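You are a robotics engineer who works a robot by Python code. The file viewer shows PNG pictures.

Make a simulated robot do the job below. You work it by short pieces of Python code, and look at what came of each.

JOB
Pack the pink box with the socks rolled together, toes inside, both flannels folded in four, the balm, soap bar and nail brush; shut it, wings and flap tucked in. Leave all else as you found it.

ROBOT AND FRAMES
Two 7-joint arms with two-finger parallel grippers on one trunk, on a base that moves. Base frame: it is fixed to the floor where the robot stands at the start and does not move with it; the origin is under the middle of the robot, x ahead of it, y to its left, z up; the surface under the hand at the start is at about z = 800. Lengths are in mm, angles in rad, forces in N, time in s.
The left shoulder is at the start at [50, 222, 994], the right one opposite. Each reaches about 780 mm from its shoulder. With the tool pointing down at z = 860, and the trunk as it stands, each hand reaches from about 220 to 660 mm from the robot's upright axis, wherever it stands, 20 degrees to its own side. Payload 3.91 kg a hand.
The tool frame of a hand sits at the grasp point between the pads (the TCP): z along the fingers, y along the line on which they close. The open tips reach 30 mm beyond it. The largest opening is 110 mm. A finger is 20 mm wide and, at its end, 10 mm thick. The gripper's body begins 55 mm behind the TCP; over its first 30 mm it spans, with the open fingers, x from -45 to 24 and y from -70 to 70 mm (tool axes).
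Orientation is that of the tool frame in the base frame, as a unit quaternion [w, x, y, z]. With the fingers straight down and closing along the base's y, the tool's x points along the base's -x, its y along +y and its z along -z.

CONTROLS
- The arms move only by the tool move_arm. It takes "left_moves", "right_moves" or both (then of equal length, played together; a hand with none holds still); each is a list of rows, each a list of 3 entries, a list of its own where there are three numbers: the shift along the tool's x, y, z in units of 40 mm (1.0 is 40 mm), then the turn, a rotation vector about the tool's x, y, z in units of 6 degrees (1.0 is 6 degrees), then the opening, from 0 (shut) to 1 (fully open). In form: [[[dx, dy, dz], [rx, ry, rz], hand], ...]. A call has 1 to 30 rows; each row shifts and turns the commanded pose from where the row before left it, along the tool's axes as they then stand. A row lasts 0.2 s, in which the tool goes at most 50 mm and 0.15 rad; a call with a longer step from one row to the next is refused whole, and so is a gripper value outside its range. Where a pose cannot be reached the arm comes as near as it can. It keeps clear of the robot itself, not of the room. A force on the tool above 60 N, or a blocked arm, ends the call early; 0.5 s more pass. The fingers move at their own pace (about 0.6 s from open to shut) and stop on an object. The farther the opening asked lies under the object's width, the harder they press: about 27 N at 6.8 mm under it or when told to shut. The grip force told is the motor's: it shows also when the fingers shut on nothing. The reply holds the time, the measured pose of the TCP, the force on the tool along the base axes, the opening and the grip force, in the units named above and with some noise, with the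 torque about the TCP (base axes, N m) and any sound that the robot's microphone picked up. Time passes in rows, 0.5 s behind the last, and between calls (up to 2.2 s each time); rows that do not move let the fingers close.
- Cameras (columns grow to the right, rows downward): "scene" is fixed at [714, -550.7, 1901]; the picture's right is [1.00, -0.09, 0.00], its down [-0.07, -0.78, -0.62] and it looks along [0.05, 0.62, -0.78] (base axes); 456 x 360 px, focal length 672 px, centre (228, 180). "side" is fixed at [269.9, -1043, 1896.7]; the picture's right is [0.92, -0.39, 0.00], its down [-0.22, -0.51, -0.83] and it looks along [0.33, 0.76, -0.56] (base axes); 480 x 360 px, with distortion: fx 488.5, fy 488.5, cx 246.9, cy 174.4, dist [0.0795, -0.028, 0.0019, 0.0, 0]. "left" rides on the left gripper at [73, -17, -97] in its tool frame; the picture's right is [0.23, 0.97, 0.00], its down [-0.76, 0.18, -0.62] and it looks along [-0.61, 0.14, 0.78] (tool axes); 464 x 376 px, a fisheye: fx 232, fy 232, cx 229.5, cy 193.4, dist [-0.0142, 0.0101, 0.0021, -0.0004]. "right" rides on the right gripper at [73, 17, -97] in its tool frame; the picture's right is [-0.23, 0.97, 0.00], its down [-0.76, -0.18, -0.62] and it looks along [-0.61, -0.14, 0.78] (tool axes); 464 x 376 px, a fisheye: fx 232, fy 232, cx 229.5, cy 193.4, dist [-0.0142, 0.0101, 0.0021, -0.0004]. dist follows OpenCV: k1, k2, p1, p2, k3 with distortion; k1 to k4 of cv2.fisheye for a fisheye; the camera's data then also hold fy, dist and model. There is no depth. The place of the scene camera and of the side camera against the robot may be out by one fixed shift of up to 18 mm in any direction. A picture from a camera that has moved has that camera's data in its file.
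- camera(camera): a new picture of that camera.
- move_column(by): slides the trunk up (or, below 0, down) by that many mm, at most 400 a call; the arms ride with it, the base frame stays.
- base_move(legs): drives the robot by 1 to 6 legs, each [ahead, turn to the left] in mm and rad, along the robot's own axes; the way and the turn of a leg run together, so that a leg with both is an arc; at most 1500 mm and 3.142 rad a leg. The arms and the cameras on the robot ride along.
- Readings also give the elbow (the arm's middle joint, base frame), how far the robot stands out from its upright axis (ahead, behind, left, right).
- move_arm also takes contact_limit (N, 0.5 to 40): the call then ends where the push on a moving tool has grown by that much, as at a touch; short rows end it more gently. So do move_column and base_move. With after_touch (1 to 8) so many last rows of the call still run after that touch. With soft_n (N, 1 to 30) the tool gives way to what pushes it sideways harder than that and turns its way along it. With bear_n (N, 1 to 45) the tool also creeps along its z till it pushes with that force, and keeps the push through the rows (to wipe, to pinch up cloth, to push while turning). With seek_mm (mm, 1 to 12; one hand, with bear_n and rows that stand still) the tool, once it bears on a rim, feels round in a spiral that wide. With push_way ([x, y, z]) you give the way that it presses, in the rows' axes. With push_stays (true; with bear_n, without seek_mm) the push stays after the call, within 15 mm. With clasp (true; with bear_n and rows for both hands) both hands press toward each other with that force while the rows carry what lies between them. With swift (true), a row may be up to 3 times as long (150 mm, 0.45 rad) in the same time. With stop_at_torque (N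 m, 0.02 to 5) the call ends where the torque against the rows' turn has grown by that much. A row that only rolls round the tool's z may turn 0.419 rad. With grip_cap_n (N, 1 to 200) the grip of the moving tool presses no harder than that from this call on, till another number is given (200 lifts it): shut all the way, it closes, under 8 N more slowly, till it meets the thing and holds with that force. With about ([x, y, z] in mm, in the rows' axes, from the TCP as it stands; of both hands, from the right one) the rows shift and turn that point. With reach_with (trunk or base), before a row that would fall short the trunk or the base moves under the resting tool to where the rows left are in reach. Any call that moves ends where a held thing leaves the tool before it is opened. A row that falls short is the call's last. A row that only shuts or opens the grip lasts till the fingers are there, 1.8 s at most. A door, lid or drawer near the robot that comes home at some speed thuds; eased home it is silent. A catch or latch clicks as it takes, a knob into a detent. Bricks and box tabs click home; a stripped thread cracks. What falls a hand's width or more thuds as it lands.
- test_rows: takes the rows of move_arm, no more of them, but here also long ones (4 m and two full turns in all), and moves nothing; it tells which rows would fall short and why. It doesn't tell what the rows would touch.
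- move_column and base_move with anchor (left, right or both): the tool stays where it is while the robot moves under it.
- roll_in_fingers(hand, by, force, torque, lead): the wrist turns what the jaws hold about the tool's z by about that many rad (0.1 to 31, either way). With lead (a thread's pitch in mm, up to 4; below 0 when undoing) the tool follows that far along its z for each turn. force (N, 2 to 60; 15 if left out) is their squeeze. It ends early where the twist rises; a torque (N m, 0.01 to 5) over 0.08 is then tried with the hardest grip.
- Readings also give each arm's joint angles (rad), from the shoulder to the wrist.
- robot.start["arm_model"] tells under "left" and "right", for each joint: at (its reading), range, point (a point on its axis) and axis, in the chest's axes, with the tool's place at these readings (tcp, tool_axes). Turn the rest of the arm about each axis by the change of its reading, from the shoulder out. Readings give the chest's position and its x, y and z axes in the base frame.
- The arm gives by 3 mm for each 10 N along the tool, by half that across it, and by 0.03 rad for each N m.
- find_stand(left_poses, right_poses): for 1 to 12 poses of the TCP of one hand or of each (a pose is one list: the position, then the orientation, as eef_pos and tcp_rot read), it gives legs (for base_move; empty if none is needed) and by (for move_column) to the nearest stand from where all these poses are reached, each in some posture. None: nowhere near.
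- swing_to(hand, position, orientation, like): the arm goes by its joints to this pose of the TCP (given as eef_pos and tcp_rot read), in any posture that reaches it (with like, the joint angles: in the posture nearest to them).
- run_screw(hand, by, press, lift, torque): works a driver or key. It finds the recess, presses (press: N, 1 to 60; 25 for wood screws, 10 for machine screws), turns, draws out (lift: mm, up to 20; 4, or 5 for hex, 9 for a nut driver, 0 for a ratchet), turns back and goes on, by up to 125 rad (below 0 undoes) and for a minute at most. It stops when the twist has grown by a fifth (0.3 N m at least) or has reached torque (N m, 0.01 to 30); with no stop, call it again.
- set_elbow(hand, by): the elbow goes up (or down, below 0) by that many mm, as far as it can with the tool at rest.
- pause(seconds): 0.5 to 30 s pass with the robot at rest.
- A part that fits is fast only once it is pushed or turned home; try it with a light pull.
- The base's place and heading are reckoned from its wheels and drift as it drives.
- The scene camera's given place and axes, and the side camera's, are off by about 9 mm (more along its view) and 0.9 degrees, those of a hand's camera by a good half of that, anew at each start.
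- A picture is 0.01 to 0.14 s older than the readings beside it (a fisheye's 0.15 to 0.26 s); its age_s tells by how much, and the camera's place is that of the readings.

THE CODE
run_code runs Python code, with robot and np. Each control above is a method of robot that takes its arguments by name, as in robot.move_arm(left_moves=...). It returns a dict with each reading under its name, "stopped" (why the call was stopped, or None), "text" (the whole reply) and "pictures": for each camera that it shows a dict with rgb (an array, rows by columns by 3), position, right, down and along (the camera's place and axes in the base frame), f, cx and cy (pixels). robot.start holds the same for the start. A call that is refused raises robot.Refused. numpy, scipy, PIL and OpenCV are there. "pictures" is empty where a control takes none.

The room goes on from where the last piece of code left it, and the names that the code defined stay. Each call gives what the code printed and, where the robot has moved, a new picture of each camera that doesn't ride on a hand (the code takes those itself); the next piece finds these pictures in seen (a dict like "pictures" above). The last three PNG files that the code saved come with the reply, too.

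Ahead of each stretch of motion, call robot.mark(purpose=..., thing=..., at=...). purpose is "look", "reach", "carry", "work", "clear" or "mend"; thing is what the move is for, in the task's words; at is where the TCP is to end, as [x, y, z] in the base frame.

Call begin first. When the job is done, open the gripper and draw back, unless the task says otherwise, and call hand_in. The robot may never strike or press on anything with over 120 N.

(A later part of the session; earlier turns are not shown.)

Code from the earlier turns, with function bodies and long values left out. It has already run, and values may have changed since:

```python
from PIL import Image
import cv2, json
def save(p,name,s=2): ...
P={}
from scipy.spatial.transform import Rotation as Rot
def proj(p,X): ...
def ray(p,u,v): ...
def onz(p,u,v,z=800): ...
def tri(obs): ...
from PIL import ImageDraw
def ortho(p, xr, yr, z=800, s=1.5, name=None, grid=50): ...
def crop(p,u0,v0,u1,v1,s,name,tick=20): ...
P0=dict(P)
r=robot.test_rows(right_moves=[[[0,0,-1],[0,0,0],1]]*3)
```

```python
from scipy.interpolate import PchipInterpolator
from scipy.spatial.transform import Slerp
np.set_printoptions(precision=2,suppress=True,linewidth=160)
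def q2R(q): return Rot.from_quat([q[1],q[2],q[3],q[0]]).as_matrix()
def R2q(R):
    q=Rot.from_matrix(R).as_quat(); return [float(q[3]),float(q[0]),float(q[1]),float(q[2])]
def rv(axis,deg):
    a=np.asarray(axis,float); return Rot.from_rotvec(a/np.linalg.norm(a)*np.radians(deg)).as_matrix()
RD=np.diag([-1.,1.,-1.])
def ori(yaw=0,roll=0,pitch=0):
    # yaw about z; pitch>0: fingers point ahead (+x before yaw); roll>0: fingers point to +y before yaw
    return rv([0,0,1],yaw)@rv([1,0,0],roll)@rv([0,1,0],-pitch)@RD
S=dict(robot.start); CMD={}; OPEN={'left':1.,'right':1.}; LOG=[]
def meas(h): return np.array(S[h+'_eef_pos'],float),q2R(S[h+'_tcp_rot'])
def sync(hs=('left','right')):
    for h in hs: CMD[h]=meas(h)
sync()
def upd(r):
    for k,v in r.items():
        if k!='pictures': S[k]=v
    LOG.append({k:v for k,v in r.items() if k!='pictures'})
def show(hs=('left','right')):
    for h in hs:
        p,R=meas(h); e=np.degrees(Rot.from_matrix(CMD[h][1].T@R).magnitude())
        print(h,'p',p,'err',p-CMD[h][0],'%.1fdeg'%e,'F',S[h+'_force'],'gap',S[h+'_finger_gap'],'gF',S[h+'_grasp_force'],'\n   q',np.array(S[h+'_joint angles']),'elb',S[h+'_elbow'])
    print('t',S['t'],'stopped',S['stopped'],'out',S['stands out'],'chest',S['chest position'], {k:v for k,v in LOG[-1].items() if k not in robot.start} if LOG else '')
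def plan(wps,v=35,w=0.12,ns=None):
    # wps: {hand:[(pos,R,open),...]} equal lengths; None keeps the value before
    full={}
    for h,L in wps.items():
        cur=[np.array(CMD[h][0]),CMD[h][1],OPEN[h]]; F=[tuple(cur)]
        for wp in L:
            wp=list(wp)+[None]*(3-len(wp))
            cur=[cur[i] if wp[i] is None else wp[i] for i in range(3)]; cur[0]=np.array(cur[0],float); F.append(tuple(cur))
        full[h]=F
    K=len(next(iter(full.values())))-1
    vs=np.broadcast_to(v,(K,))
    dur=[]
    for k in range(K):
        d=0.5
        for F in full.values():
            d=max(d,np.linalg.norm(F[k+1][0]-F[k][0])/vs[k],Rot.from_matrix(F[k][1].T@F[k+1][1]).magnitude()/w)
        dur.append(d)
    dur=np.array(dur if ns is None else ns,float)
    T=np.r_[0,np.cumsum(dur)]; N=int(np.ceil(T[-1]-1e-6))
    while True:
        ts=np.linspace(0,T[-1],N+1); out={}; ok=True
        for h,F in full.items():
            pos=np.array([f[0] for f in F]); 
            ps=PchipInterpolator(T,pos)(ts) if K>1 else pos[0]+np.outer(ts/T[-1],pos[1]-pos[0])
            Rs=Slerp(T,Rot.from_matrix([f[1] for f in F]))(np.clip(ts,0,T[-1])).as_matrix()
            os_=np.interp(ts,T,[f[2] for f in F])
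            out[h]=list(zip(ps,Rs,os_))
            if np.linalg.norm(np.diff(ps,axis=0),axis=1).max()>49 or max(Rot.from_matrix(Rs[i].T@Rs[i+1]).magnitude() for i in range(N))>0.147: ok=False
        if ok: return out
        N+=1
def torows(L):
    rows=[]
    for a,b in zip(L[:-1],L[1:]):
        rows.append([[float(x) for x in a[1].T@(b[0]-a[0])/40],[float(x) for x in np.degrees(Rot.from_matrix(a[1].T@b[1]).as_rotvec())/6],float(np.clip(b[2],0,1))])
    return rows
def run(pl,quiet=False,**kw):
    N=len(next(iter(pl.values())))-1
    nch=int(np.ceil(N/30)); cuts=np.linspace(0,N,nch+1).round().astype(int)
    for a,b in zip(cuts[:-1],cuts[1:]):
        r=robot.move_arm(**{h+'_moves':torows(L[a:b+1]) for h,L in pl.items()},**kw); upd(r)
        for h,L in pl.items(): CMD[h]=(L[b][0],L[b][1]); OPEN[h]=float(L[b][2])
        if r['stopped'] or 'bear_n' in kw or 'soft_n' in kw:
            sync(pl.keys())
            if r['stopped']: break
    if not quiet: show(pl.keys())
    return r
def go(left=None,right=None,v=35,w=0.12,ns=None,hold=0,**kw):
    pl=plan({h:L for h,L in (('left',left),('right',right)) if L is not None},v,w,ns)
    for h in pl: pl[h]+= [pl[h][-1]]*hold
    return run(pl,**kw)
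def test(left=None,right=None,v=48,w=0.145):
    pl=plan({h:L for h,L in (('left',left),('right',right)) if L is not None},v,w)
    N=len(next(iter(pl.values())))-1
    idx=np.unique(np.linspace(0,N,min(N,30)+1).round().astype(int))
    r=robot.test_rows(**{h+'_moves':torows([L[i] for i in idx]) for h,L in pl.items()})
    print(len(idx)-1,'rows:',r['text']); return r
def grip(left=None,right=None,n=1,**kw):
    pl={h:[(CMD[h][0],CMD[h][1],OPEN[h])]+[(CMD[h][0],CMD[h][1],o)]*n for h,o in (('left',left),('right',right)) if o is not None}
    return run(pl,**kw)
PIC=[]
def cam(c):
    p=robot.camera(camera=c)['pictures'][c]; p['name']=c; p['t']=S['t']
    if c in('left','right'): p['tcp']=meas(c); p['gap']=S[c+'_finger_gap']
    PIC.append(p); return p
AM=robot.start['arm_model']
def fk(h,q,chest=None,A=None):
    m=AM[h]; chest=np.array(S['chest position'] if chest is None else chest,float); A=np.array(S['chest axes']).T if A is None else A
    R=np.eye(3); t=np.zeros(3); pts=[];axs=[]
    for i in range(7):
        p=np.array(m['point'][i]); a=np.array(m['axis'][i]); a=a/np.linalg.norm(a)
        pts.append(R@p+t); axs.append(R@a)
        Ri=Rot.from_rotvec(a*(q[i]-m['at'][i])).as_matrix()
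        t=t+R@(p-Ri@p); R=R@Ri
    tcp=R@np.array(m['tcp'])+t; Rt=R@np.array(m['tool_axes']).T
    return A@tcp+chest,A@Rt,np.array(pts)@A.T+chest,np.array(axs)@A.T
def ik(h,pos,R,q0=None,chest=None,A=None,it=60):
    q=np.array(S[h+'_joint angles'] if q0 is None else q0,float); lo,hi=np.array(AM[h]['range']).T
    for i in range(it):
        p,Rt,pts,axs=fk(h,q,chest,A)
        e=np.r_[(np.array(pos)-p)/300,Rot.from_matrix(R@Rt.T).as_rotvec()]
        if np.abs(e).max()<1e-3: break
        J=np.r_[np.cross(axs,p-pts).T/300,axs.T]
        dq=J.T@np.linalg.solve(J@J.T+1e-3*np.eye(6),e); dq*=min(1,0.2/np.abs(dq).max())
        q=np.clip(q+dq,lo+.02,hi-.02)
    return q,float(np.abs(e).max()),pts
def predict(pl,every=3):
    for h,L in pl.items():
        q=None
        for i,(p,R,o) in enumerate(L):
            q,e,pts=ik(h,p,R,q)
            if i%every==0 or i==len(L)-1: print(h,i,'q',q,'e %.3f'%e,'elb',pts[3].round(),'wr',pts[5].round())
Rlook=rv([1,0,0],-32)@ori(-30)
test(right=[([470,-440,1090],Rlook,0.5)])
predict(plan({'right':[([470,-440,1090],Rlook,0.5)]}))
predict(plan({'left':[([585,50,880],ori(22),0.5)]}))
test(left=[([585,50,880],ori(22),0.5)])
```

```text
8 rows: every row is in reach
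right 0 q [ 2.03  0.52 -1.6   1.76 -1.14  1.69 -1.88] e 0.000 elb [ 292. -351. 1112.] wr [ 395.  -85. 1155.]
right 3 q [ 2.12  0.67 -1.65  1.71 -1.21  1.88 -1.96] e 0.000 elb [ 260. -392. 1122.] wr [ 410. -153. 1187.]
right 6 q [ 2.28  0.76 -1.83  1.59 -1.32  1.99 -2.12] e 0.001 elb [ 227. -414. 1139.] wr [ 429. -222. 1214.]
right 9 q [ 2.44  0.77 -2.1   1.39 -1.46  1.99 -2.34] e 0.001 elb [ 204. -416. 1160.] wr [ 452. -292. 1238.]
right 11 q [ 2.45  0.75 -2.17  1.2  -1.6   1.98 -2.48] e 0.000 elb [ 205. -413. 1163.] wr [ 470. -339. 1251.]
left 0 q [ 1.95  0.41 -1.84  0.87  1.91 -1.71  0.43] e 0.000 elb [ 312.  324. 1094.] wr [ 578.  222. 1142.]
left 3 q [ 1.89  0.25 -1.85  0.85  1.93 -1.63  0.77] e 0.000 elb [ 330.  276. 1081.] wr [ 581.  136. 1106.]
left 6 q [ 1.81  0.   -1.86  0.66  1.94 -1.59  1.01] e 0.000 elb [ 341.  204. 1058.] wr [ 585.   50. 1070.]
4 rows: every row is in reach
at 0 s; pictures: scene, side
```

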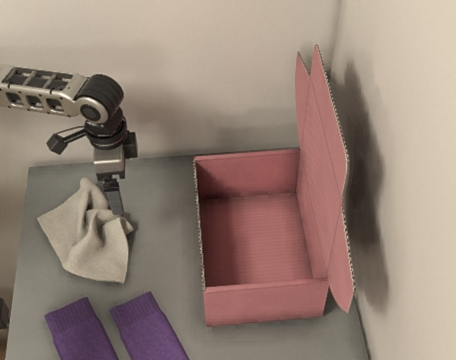

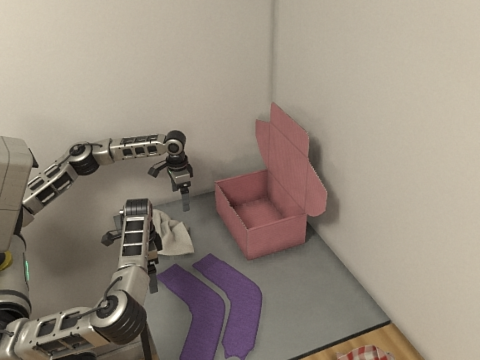

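```python
CT={'left':(np.array([73,-17,-97.]),np.array([[0.23,0.97,0],[-0.76,0.18,-0.62],[-0.61,0.14,0.78]])),'right':(np.array([73,17,-97.]),np.array([[-0.23,0.97,0],[-0.76,-0.18,-0.62],[-0.61,-0.14,0.78]]))}
def vcam(h,pos,R):
    p=dict(P0[h]); t,A=CT[h]; p['position']=np.array(pos)+R@t; p['right'],p['down'],p['along']=[R@a/np.linalg.norm(a) for a in A]; return p
pts=[[250,-400,800],[1000,-400,800],[250,-1000,800],[600,-1000,800],[1000,-1000,800],[250,-1600,800],[1000,-1600,800],[575,-300,800]]
for pos,R in [([470,-440,1090],Rlook),([500,-400,1070],ori(-45,0,35)),([500,-400,1070],ori(-55,0,30)),([500,-400,1070],ori(-45,-15,30))]:
    print(proj(vcam('right',pos,R),pts).round().tolist()); predict(plan({'right':[(pos,R,0.5)]}),100)
```

```text
[[218.0, -102.0], [420.0, 216.0], [102.0, 97.0], [185.0, 165.0], [262.0, 227.0], [87.0, 152.0], [190.0, 228.0], [428.0, 50.0]]
right 0 q [ 2.03  0.52 -1.6   1.76 -1.14  1.69 -1.88] e 0.000 elb [ 292. -351. 1112.] wr [ 395.  -85. 1155.]
right 11 q [ 2.45  0.75 -2.17  1.2  -1.6   1.98 -2.48] e 0.000 elb [ 205. -413. 1163.] wr [ 470. -339. 1251.]
[[8.0, -58.0], [375.0, 106.0], [37.0, 166.0], [142.0, 175.0], [240.0, 185.0], [58.0, 214.0], [183.0, 218.0], [297.0, -42.0]]
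right 0 q [ 2.03  0.52 -1.6   1.76 -1.14  1.69 -1.88] e 0.000 elb [ 292. -351. 1112.] wr [ 395.  -85. 1155.]
right 10 q [ 2.27  0.97 -1.78  1.53 -1.8   1.78 -1.95] e 0.000 elb [ 194. -456. 1110.] wr [ 423. -323. 1226.]
[[23.0, -16.0], [402.0, 103.0], [74.0, 184.0], [177.0, 190.0], [276.0, 196.0], [97.0, 231.0], [222.0, 233.0], [293.0, -41.0]]
right 0 q [ 2.03  0.52 -1.6   1.76 -1.14  1.69 -1.88] e 0.000 elb [ 292. -351. 1112.] wr [ 395.  -85. 1155.]
right 10 q [ 2.27  0.89 -1.81  1.4  -1.73  1.86 -1.83] e 0.000 elb [ 208. -441. 1121.] wr [ 445. -322. 1235.]
[[85.0, -86.0], [409.0, 150.0], [70.0, 127.0], [167.0, 162.0], [260.0, 197.0], [78.0, 178.0], [197.0, 215.0], [358.0, -17.0]]
right 0 q [ 2.03  0.52 -1.6   1.76 -1.14  1.69 -1.88] e 0.000 elb [ 292. -351. 1112.] wr [ 395.  -85. 1155.]
right 10 q [ 2.27  0.81 -1.87  1.35 -1.77  1.93 -2.1 ] e 0.000 elb [ 221. -425. 1130.] wr [ 463. -303. 1229.]
at 0 s; pictures: none, as the robot has not moved
```

```python
robot.mark(purpose="look",thing="the second flannel, balm, soap bar and nail brush on the wooden table",at=[500,-380,1080])
go(right=[([500,-380,1080],ori(-45,-5,28),0.4)],v=40)
p=cam('right'); PW0=p
save(p,'a.png',3)
ortho(p,(200,1050),(-1700,-300),name='b.png',s=1.0,grid=100)
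```

```text
right p [ 499.6 -380.8 1079.9] err [-0.4 -0.8 -0.1] 0.1deg F [0.0, 0.9, 1.3] gap 43.8 gF 0.1 
   q [ 2.33  0.83 -1.88  1.38 -1.64  1.85 -2.  ] elb [209.0, -430.0, 1138.0]
t 2.3 stopped None out [620.0, 290.0, 390.0, 500.0] chest [-0.0, 0.1, 994.6] {"right joints allow a turn about the tool's z of": [4.887, -0.873]}
at 2 s; pictures: scene, side, a.png, b.png
```

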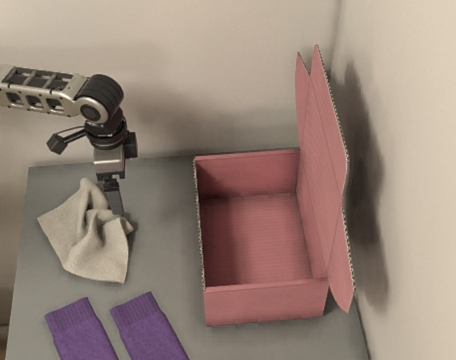

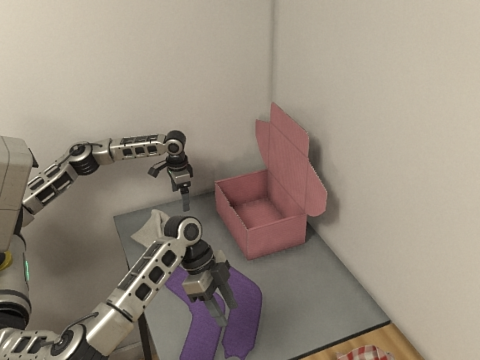

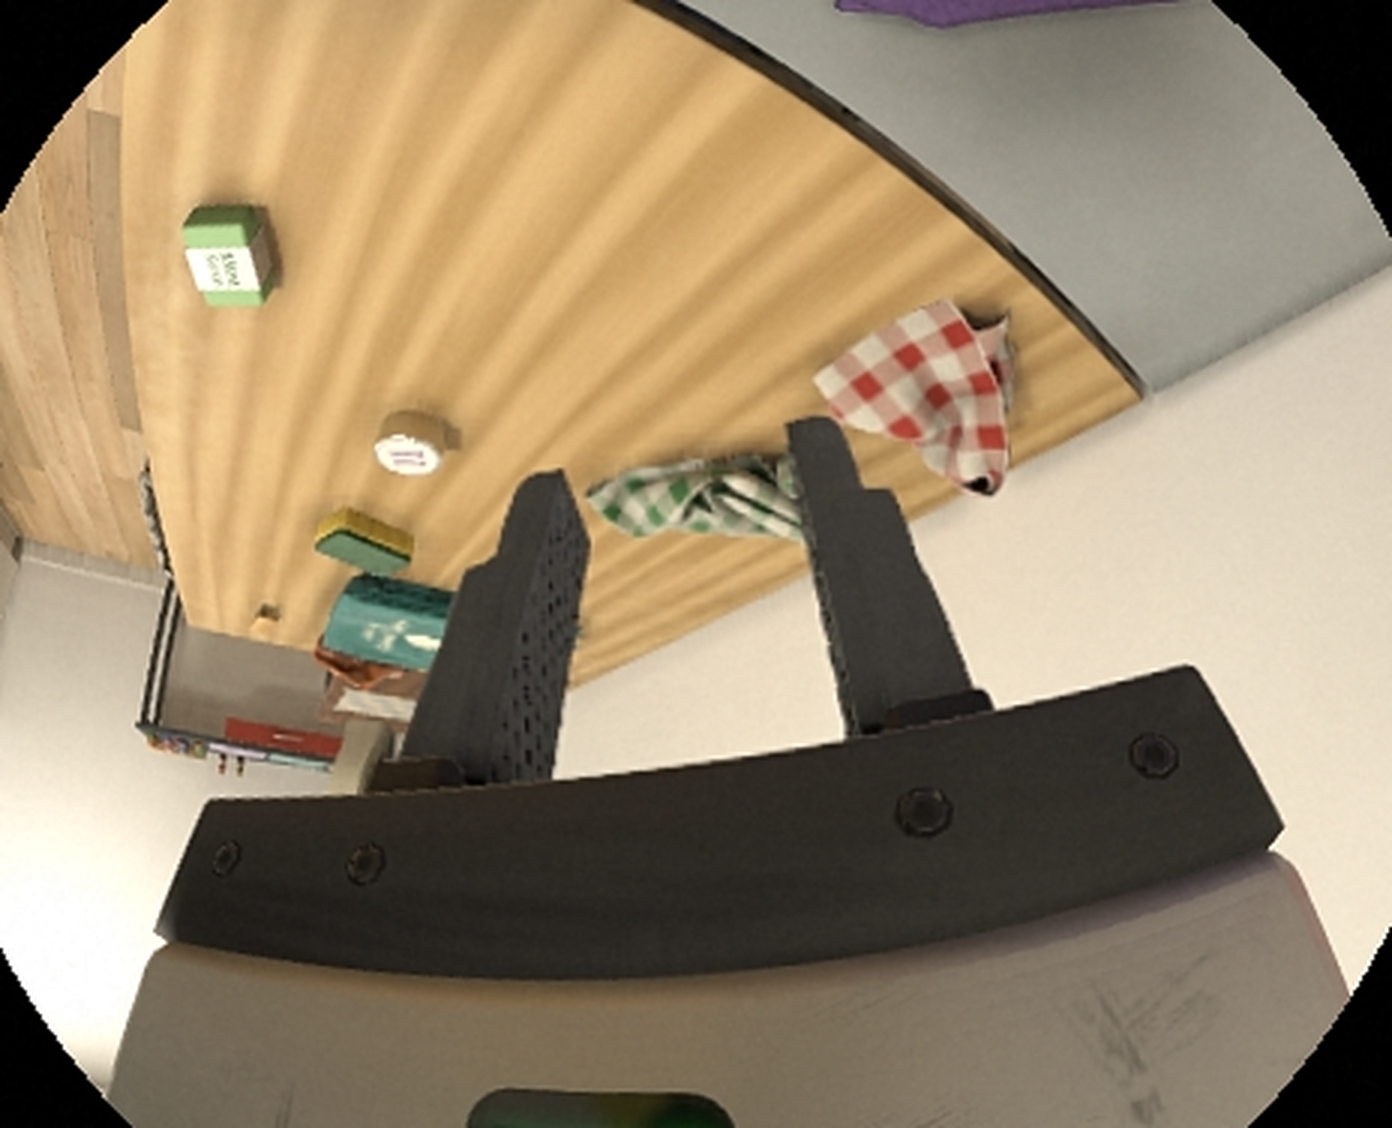

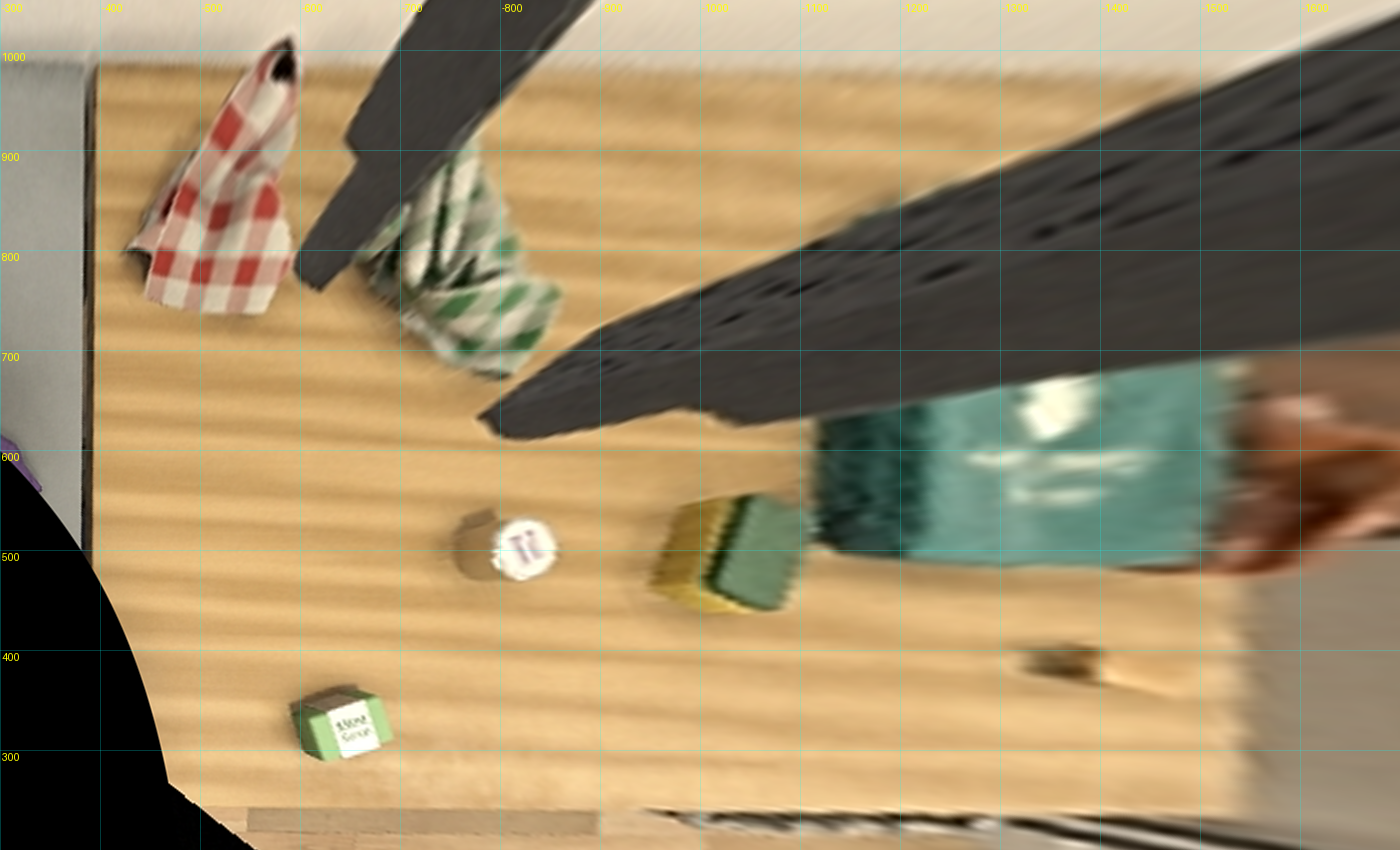

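```python
def persp(p,target,fov=30,size=900,name=None,up=(0,0,1)):
    a=np.array(target,float)-p['position']; a/=np.linalg.norm(a); r=np.cross(a,up); r/=np.linalg.norm(r); d=np.cross(a,r)
    f=size/2/np.tan(np.radians(fov/2)); u,v=np.meshgrid(np.arange(size)-size/2,np.arange(size)-size/2)
    X=p['position']+1000*(a+np.outer(u.ravel()/f,r)+np.outer(v.ravel()/f,d))
    uv=proj(p,X).astype(np.float32)
    im=Image.fromarray(cv2.remap(np.asarray(p['rgb']).astype(np.uint8),uv[:,0].reshape(size,size),uv[:,1].reshape(size,size),cv2.INTER_CUBIC))
    if name: im.save(name)
    return im
persp(PW0,(450,-1400,800),50,1000,'a.png')
persp(PW0,(800,-620,800),50,1000,'b.png')
persp(PW0,(420,-720,800),35,900,'c.png')
```

```text
at 2 s; pictures: a.png, b.png, c.png
```

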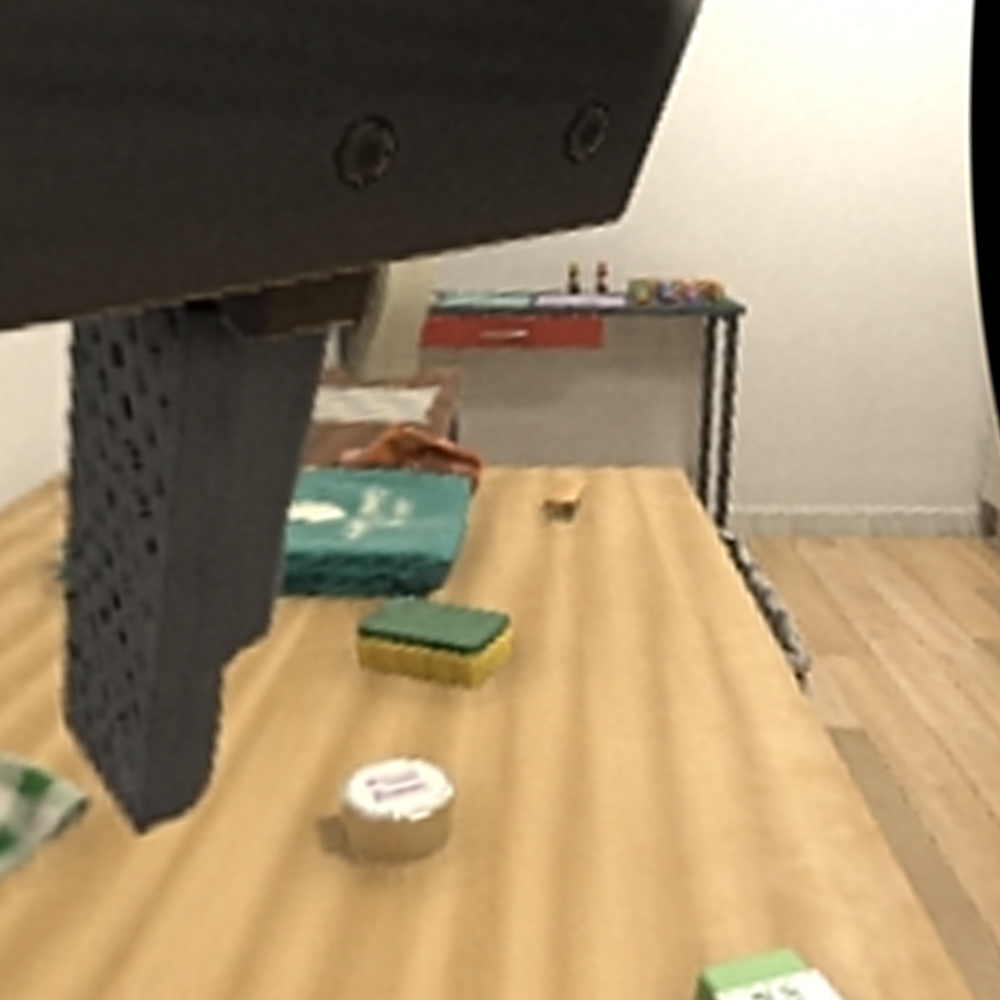

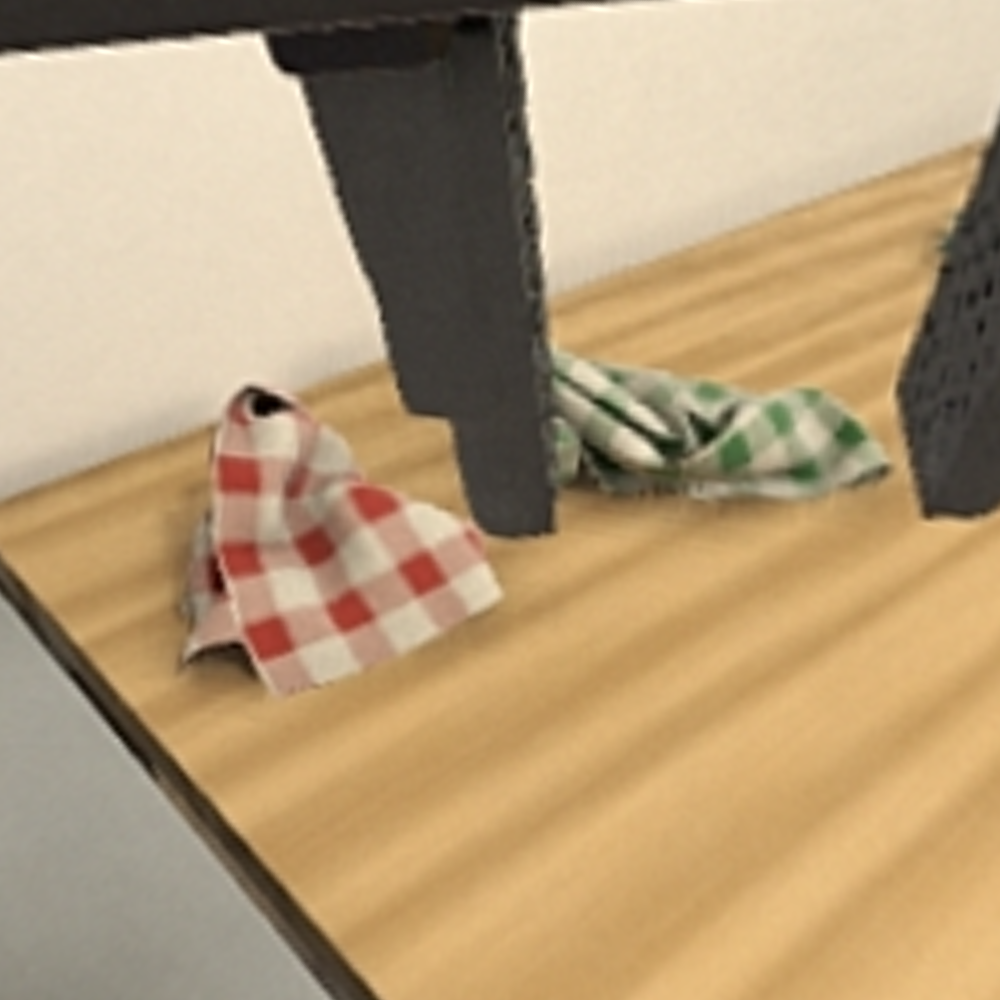

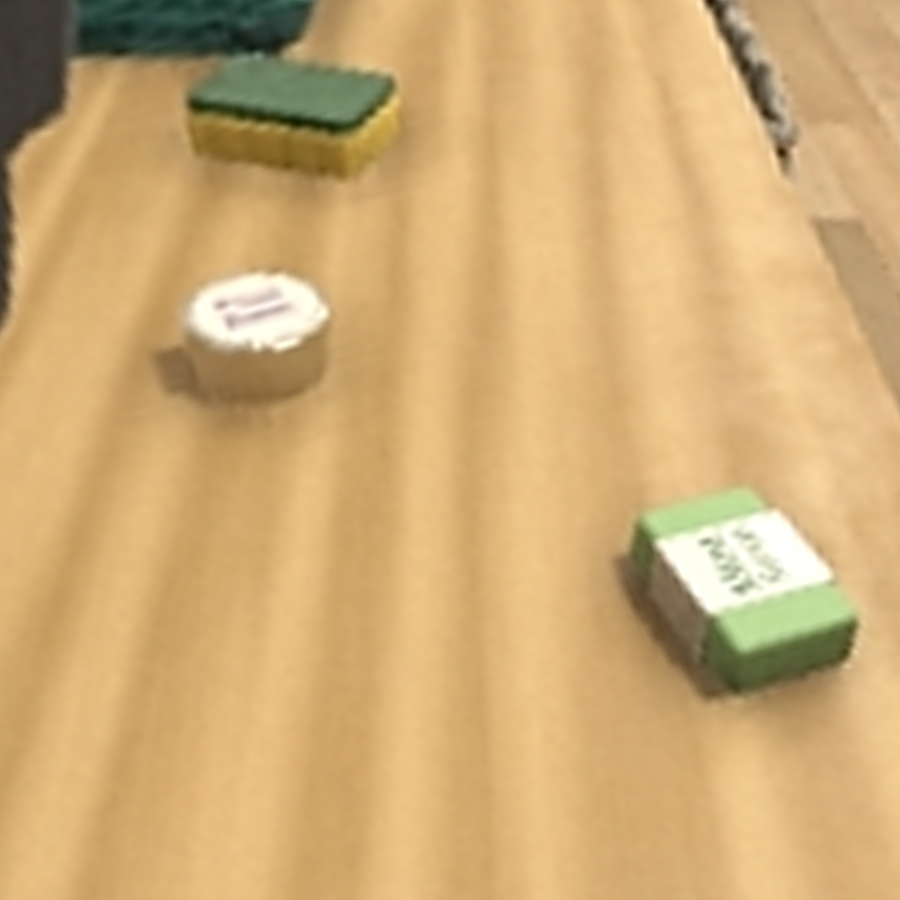

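```python
ortho(P0['left'],(400,750),(-150,400),name='a.png',s=2,z=802)
ps=cam('side')
ortho(ps,(350,750),(-400,450),name='b.png',s=1.6,z=802)
ortho(PW0,(450,750),(-420,-100),name='c.png',s=2.5,z=802)
```

```text
at 2 s; pictures: a.png, b.png, c.png
```

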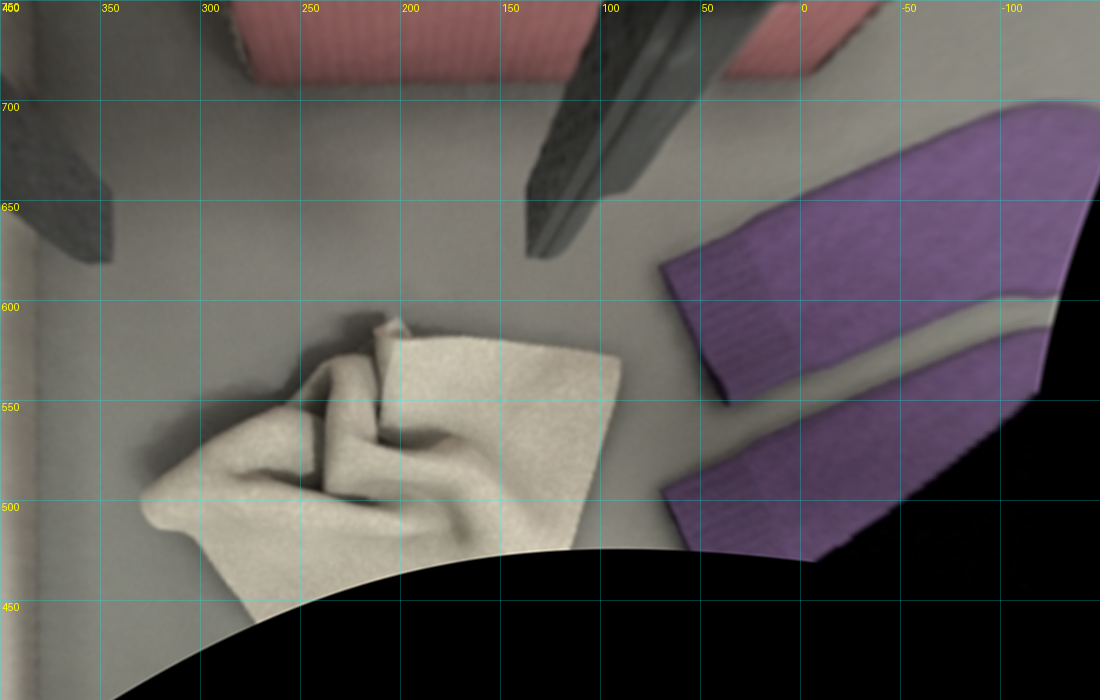

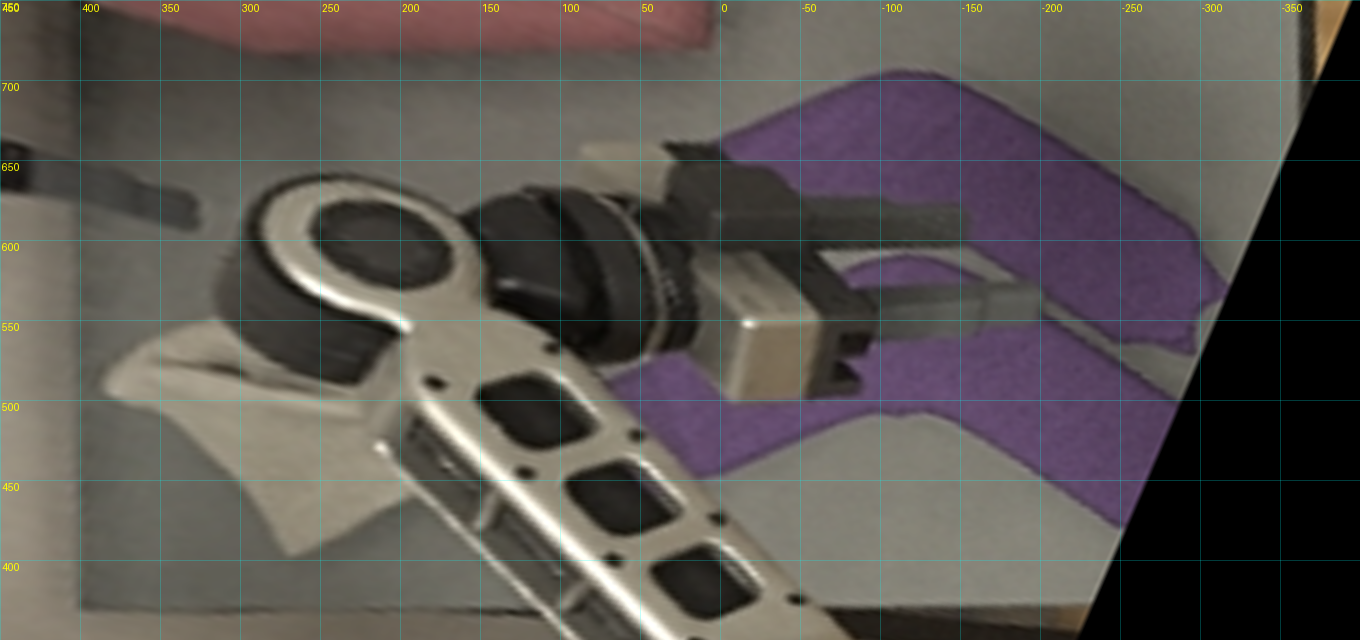

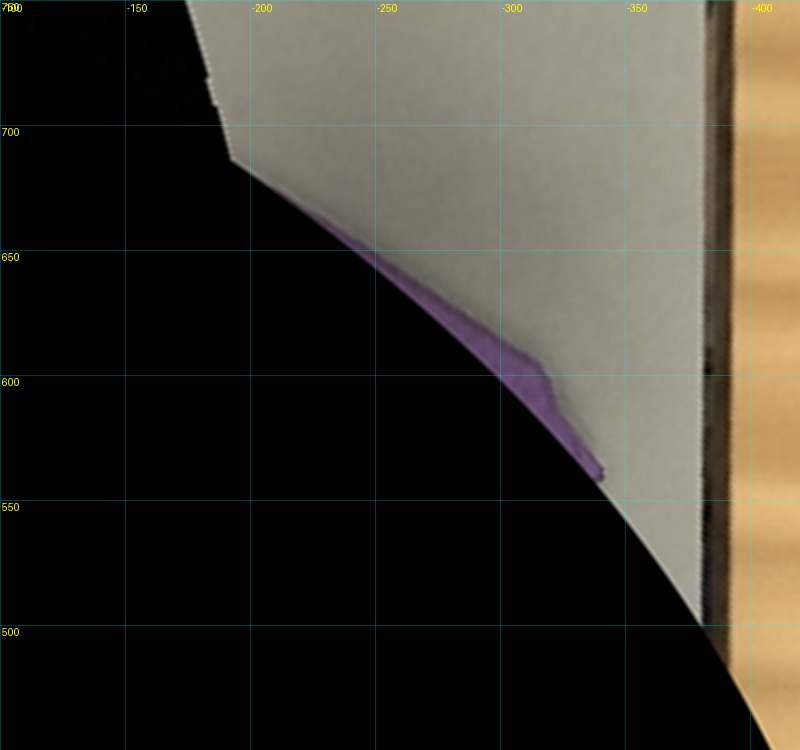

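```python
robot.mark(purpose="reach",thing="the far sock, at cuff and toe",at=[566,-290,832])
go(left=[([595,23,900],ori(25),0.36)],right=[([566,-290,900],ori(-33),0.36)],v=40)
pl=cam('left');pr=cam('right')
ortho(pl,(400,750),(-200,200),name='a.png',s=2.4,z=803)
ortho(pr,(380,730),(-420,-20),name='b.png',s=2.4,z=803)
save(pr,'c.png',2)
```

```text
left p [593.2  23.4 899.9] err [-1.8  0.4 -0.1] 0.2deg F [-0.4, -0.7, 0.3] gap 39.2 gF 0.1 
   q [ 1.75 -0.34 -1.9   0.02  1.96 -1.73  0.8 ] elb [321.0, 106.0, 1036.0]
right p [ 565.7 -289.9  899.7] err [-0.3  0.1 -0.3] 0.0deg F [0.2, -0.1, -0.5] gap 40.8 gF 0.1 
   q [ 1.88  0.62 -1.83  1.03 -1.32  1.64 -2.18] elb [292.0, -380.0, 1066.0]
t 4.6 stopped None out [640.0, 290.0, 290.0, 440.0] chest [0.1, 0.0, 993.4] {"left joints allow a turn about the tool's z of": [0.0, -0.349], "right joints allow a turn about the tool's z of": [5.236, -0.698]}
at 5 s; pictures: scene, side, a.png, b.png, c.png
```

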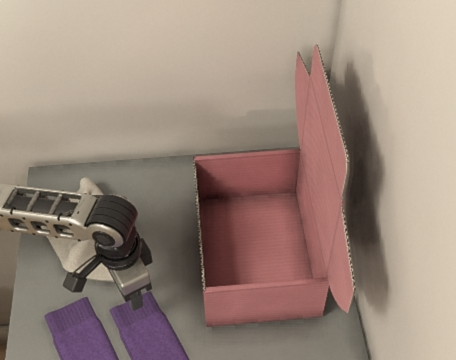

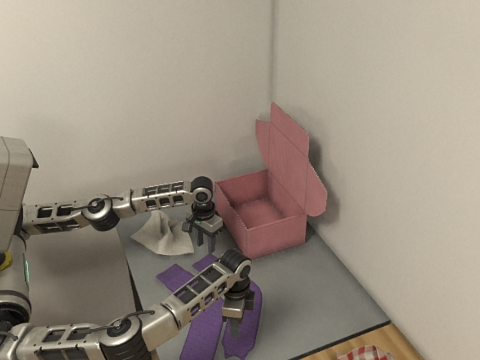

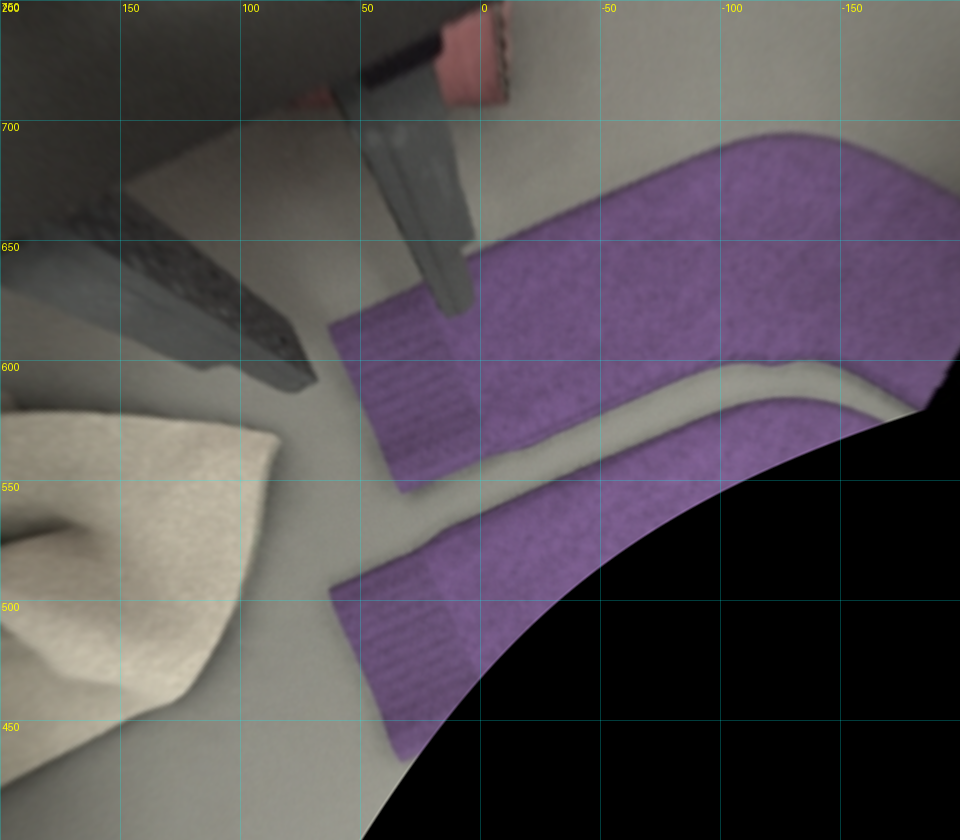

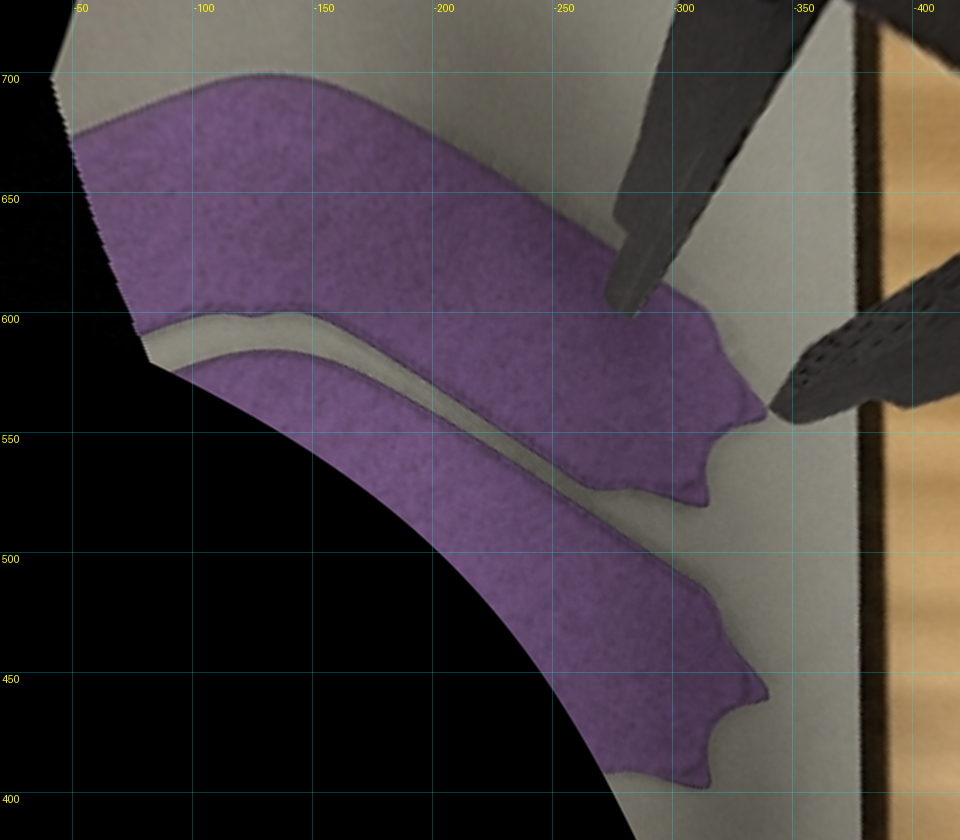

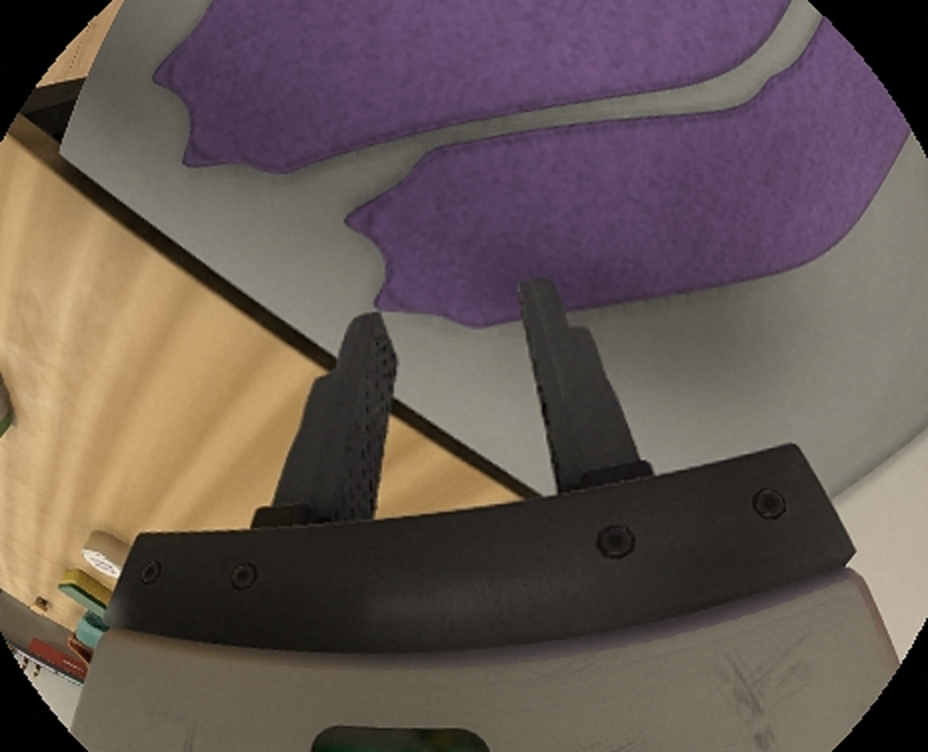

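```python
robot.mark(purpose="reach",thing="the far sock, at cuff and toe",at=[565,-289,831])
go(left=[([592,18,842],ori(25,0,5),0.36)],right=[([565,-289,842],ori(-33),0.36)],v=25)
grip(left=0.36,right=0.36,n=7,bear_n=8)
```

```text
left p [592.1  18.4 842.1] err [0.1 0.4 0.1] 0.3deg F [-0.7, -0.4, 1.6] gap 39.2 gF 0.0 
   q [ 1.74 -0.08 -1.86  0.63  1.83 -1.49  1.13] elb [342.0, 179.0, 1037.0]
right p [ 564.6 -289.1  842.2] err [-0.4 -0.1  0.2] 0.2deg F [-0.7, 0.9, 0.7] gap 40.8 gF 0.0 
   q [ 1.79  0.65 -1.85  1.1  -1.35  1.52 -2.15] elb [294.0, -388.0, 1042.0]
t 5.8 stopped None out [640.0, 290.0, 290.0, 450.0] chest [-0.1, 0.1, 993.8] {"left joints allow a turn about the tool's z of": [4.014, -1.92], "right joints allow a turn about the tool's z of": [5.236, -0.873]}
left p [592.2  18.7 832.8] err [0. 0. 0.] 0.0deg F [-1.7, 0.0, 3.3] gap 39.2 gF 0.1 
   q [ 1.72 -0.08 -1.86  0.64  1.83 -1.48  1.13] elb [343.0, 180.0, 1032.0]
right p [ 564.6 -288.8  831.7] err [0. 0. 0.] 0.0deg F [1.2, 0.0, 7.8] gap 37.8 gF 0.0 
   q [ 1.77  0.66 -1.85  1.11 -1.36  1.5  -2.14] elb [294.0, -389.0, 1037.0]
t 7.4 stopped None out [640.0, 290.0, 290.0, 460.0] chest [-0.5, 0.2, 993.9] {'left_mean force': [-1.17, 0.53, 1.84], 'right_mean force': [0.19, 0.5, 3.7], "left joints allow a turn about the tool's z of": [4.014, -1.92], "right joints allow a turn about the tool's z of": [5.236, -0.873]}
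at 7 s; pictures: scene, side
```

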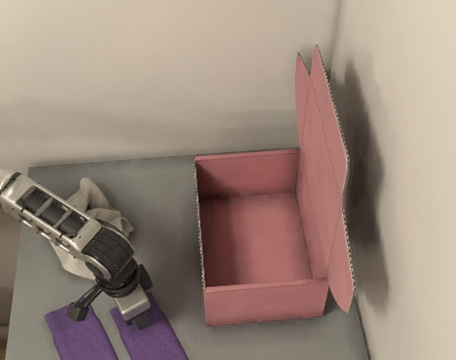

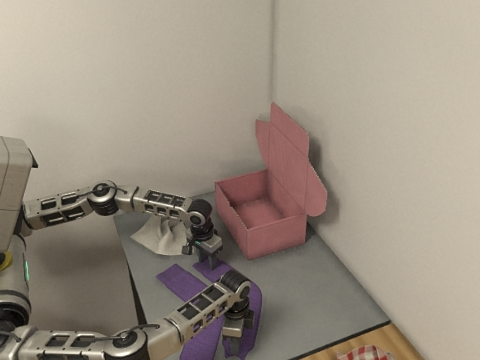

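```python
pl_={h:[(CMD[h][0],CMD[h][1],o) for o in (0.36,0.36,0.36,0,0,0,0)] for h in ('left','right')}
run(pl_,bear_n=8)
robot.mark(purpose="carry",thing="the far sock, onto the near sock",at=[449,-289,840])
go(left=[([580,18,885],ori(25,0,3),0)],right=[([553,-289,885],ori(-33),0)],v=20)
pl=cam('left');pr=cam('right')
save(pl,'a.png');save(pr,'b.png');crop(cam('side'),130,200,330,360,5,'c.png')
```

```text
left p [592.7  18.1 832.5] err [0. 0. 0.] 0.0deg F [-1.5, 0.8, 8.2] gap 3.8 gF 26.5 
   q [ 1.71 -0.09 -1.86  0.62  1.82 -1.48  1.12] elb [342.0, 176.0, 1030.0]
right p [ 564.3 -288.   831.8] err [0. 0. 0.] 0.0deg F [0.3, 1.1, 8.6] gap 3.4 gF 26.8 
   q [ 1.76  0.66 -1.84  1.11 -1.36  1.5  -2.14] elb [294.0, -389.0, 1036.0]
t 10.0 stopped None out [640.0, 290.0, 290.0, 450.0] chest [-1.0, 0.3, 993.9] {'left_mean force': [-2.25, 0.29, 7.21], 'right_mean force': [0.46, 1.01, 7.9], "left joints allow a turn about the tool's z of": [4.014, -1.92], "right joints allow a turn about the tool's z of": [5.236, -0.873]}
left p [580.3  18.2 881.2] err [ 0.3  0.2 -3.8] 0.3deg F [-1.7, -0.6, 0.8] gap 3.8 gF 27.0 
   q [ 1.79 -0.05 -1.79  0.67  1.84 -1.58  1.14] elb [340.0, 187.0, 1055.0]
right p [ 553.8 -290.4  880.8] err [ 0.8 -1.4 -4.2] 0.5deg F [1.2, -0.1, 0.9] gap 3.4 gF 27.5 
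   q [ 1.85  0.68 -1.81  1.13 -1.34  1.61 -2.13] elb [286.0, -394.0, 1057.0]
t 11.3 stopped None out [620.0, 290.0, 290.0, 460.0] chest [0.1, 0.0, 993.7] {"left joints allow a turn about the tool's z of": [4.014, -1.92], "right joints allow a turn about the tool's z of": [5.236, -0.873]}
at 11 s; pictures: scene, side, a.png, b.png, c.png
```

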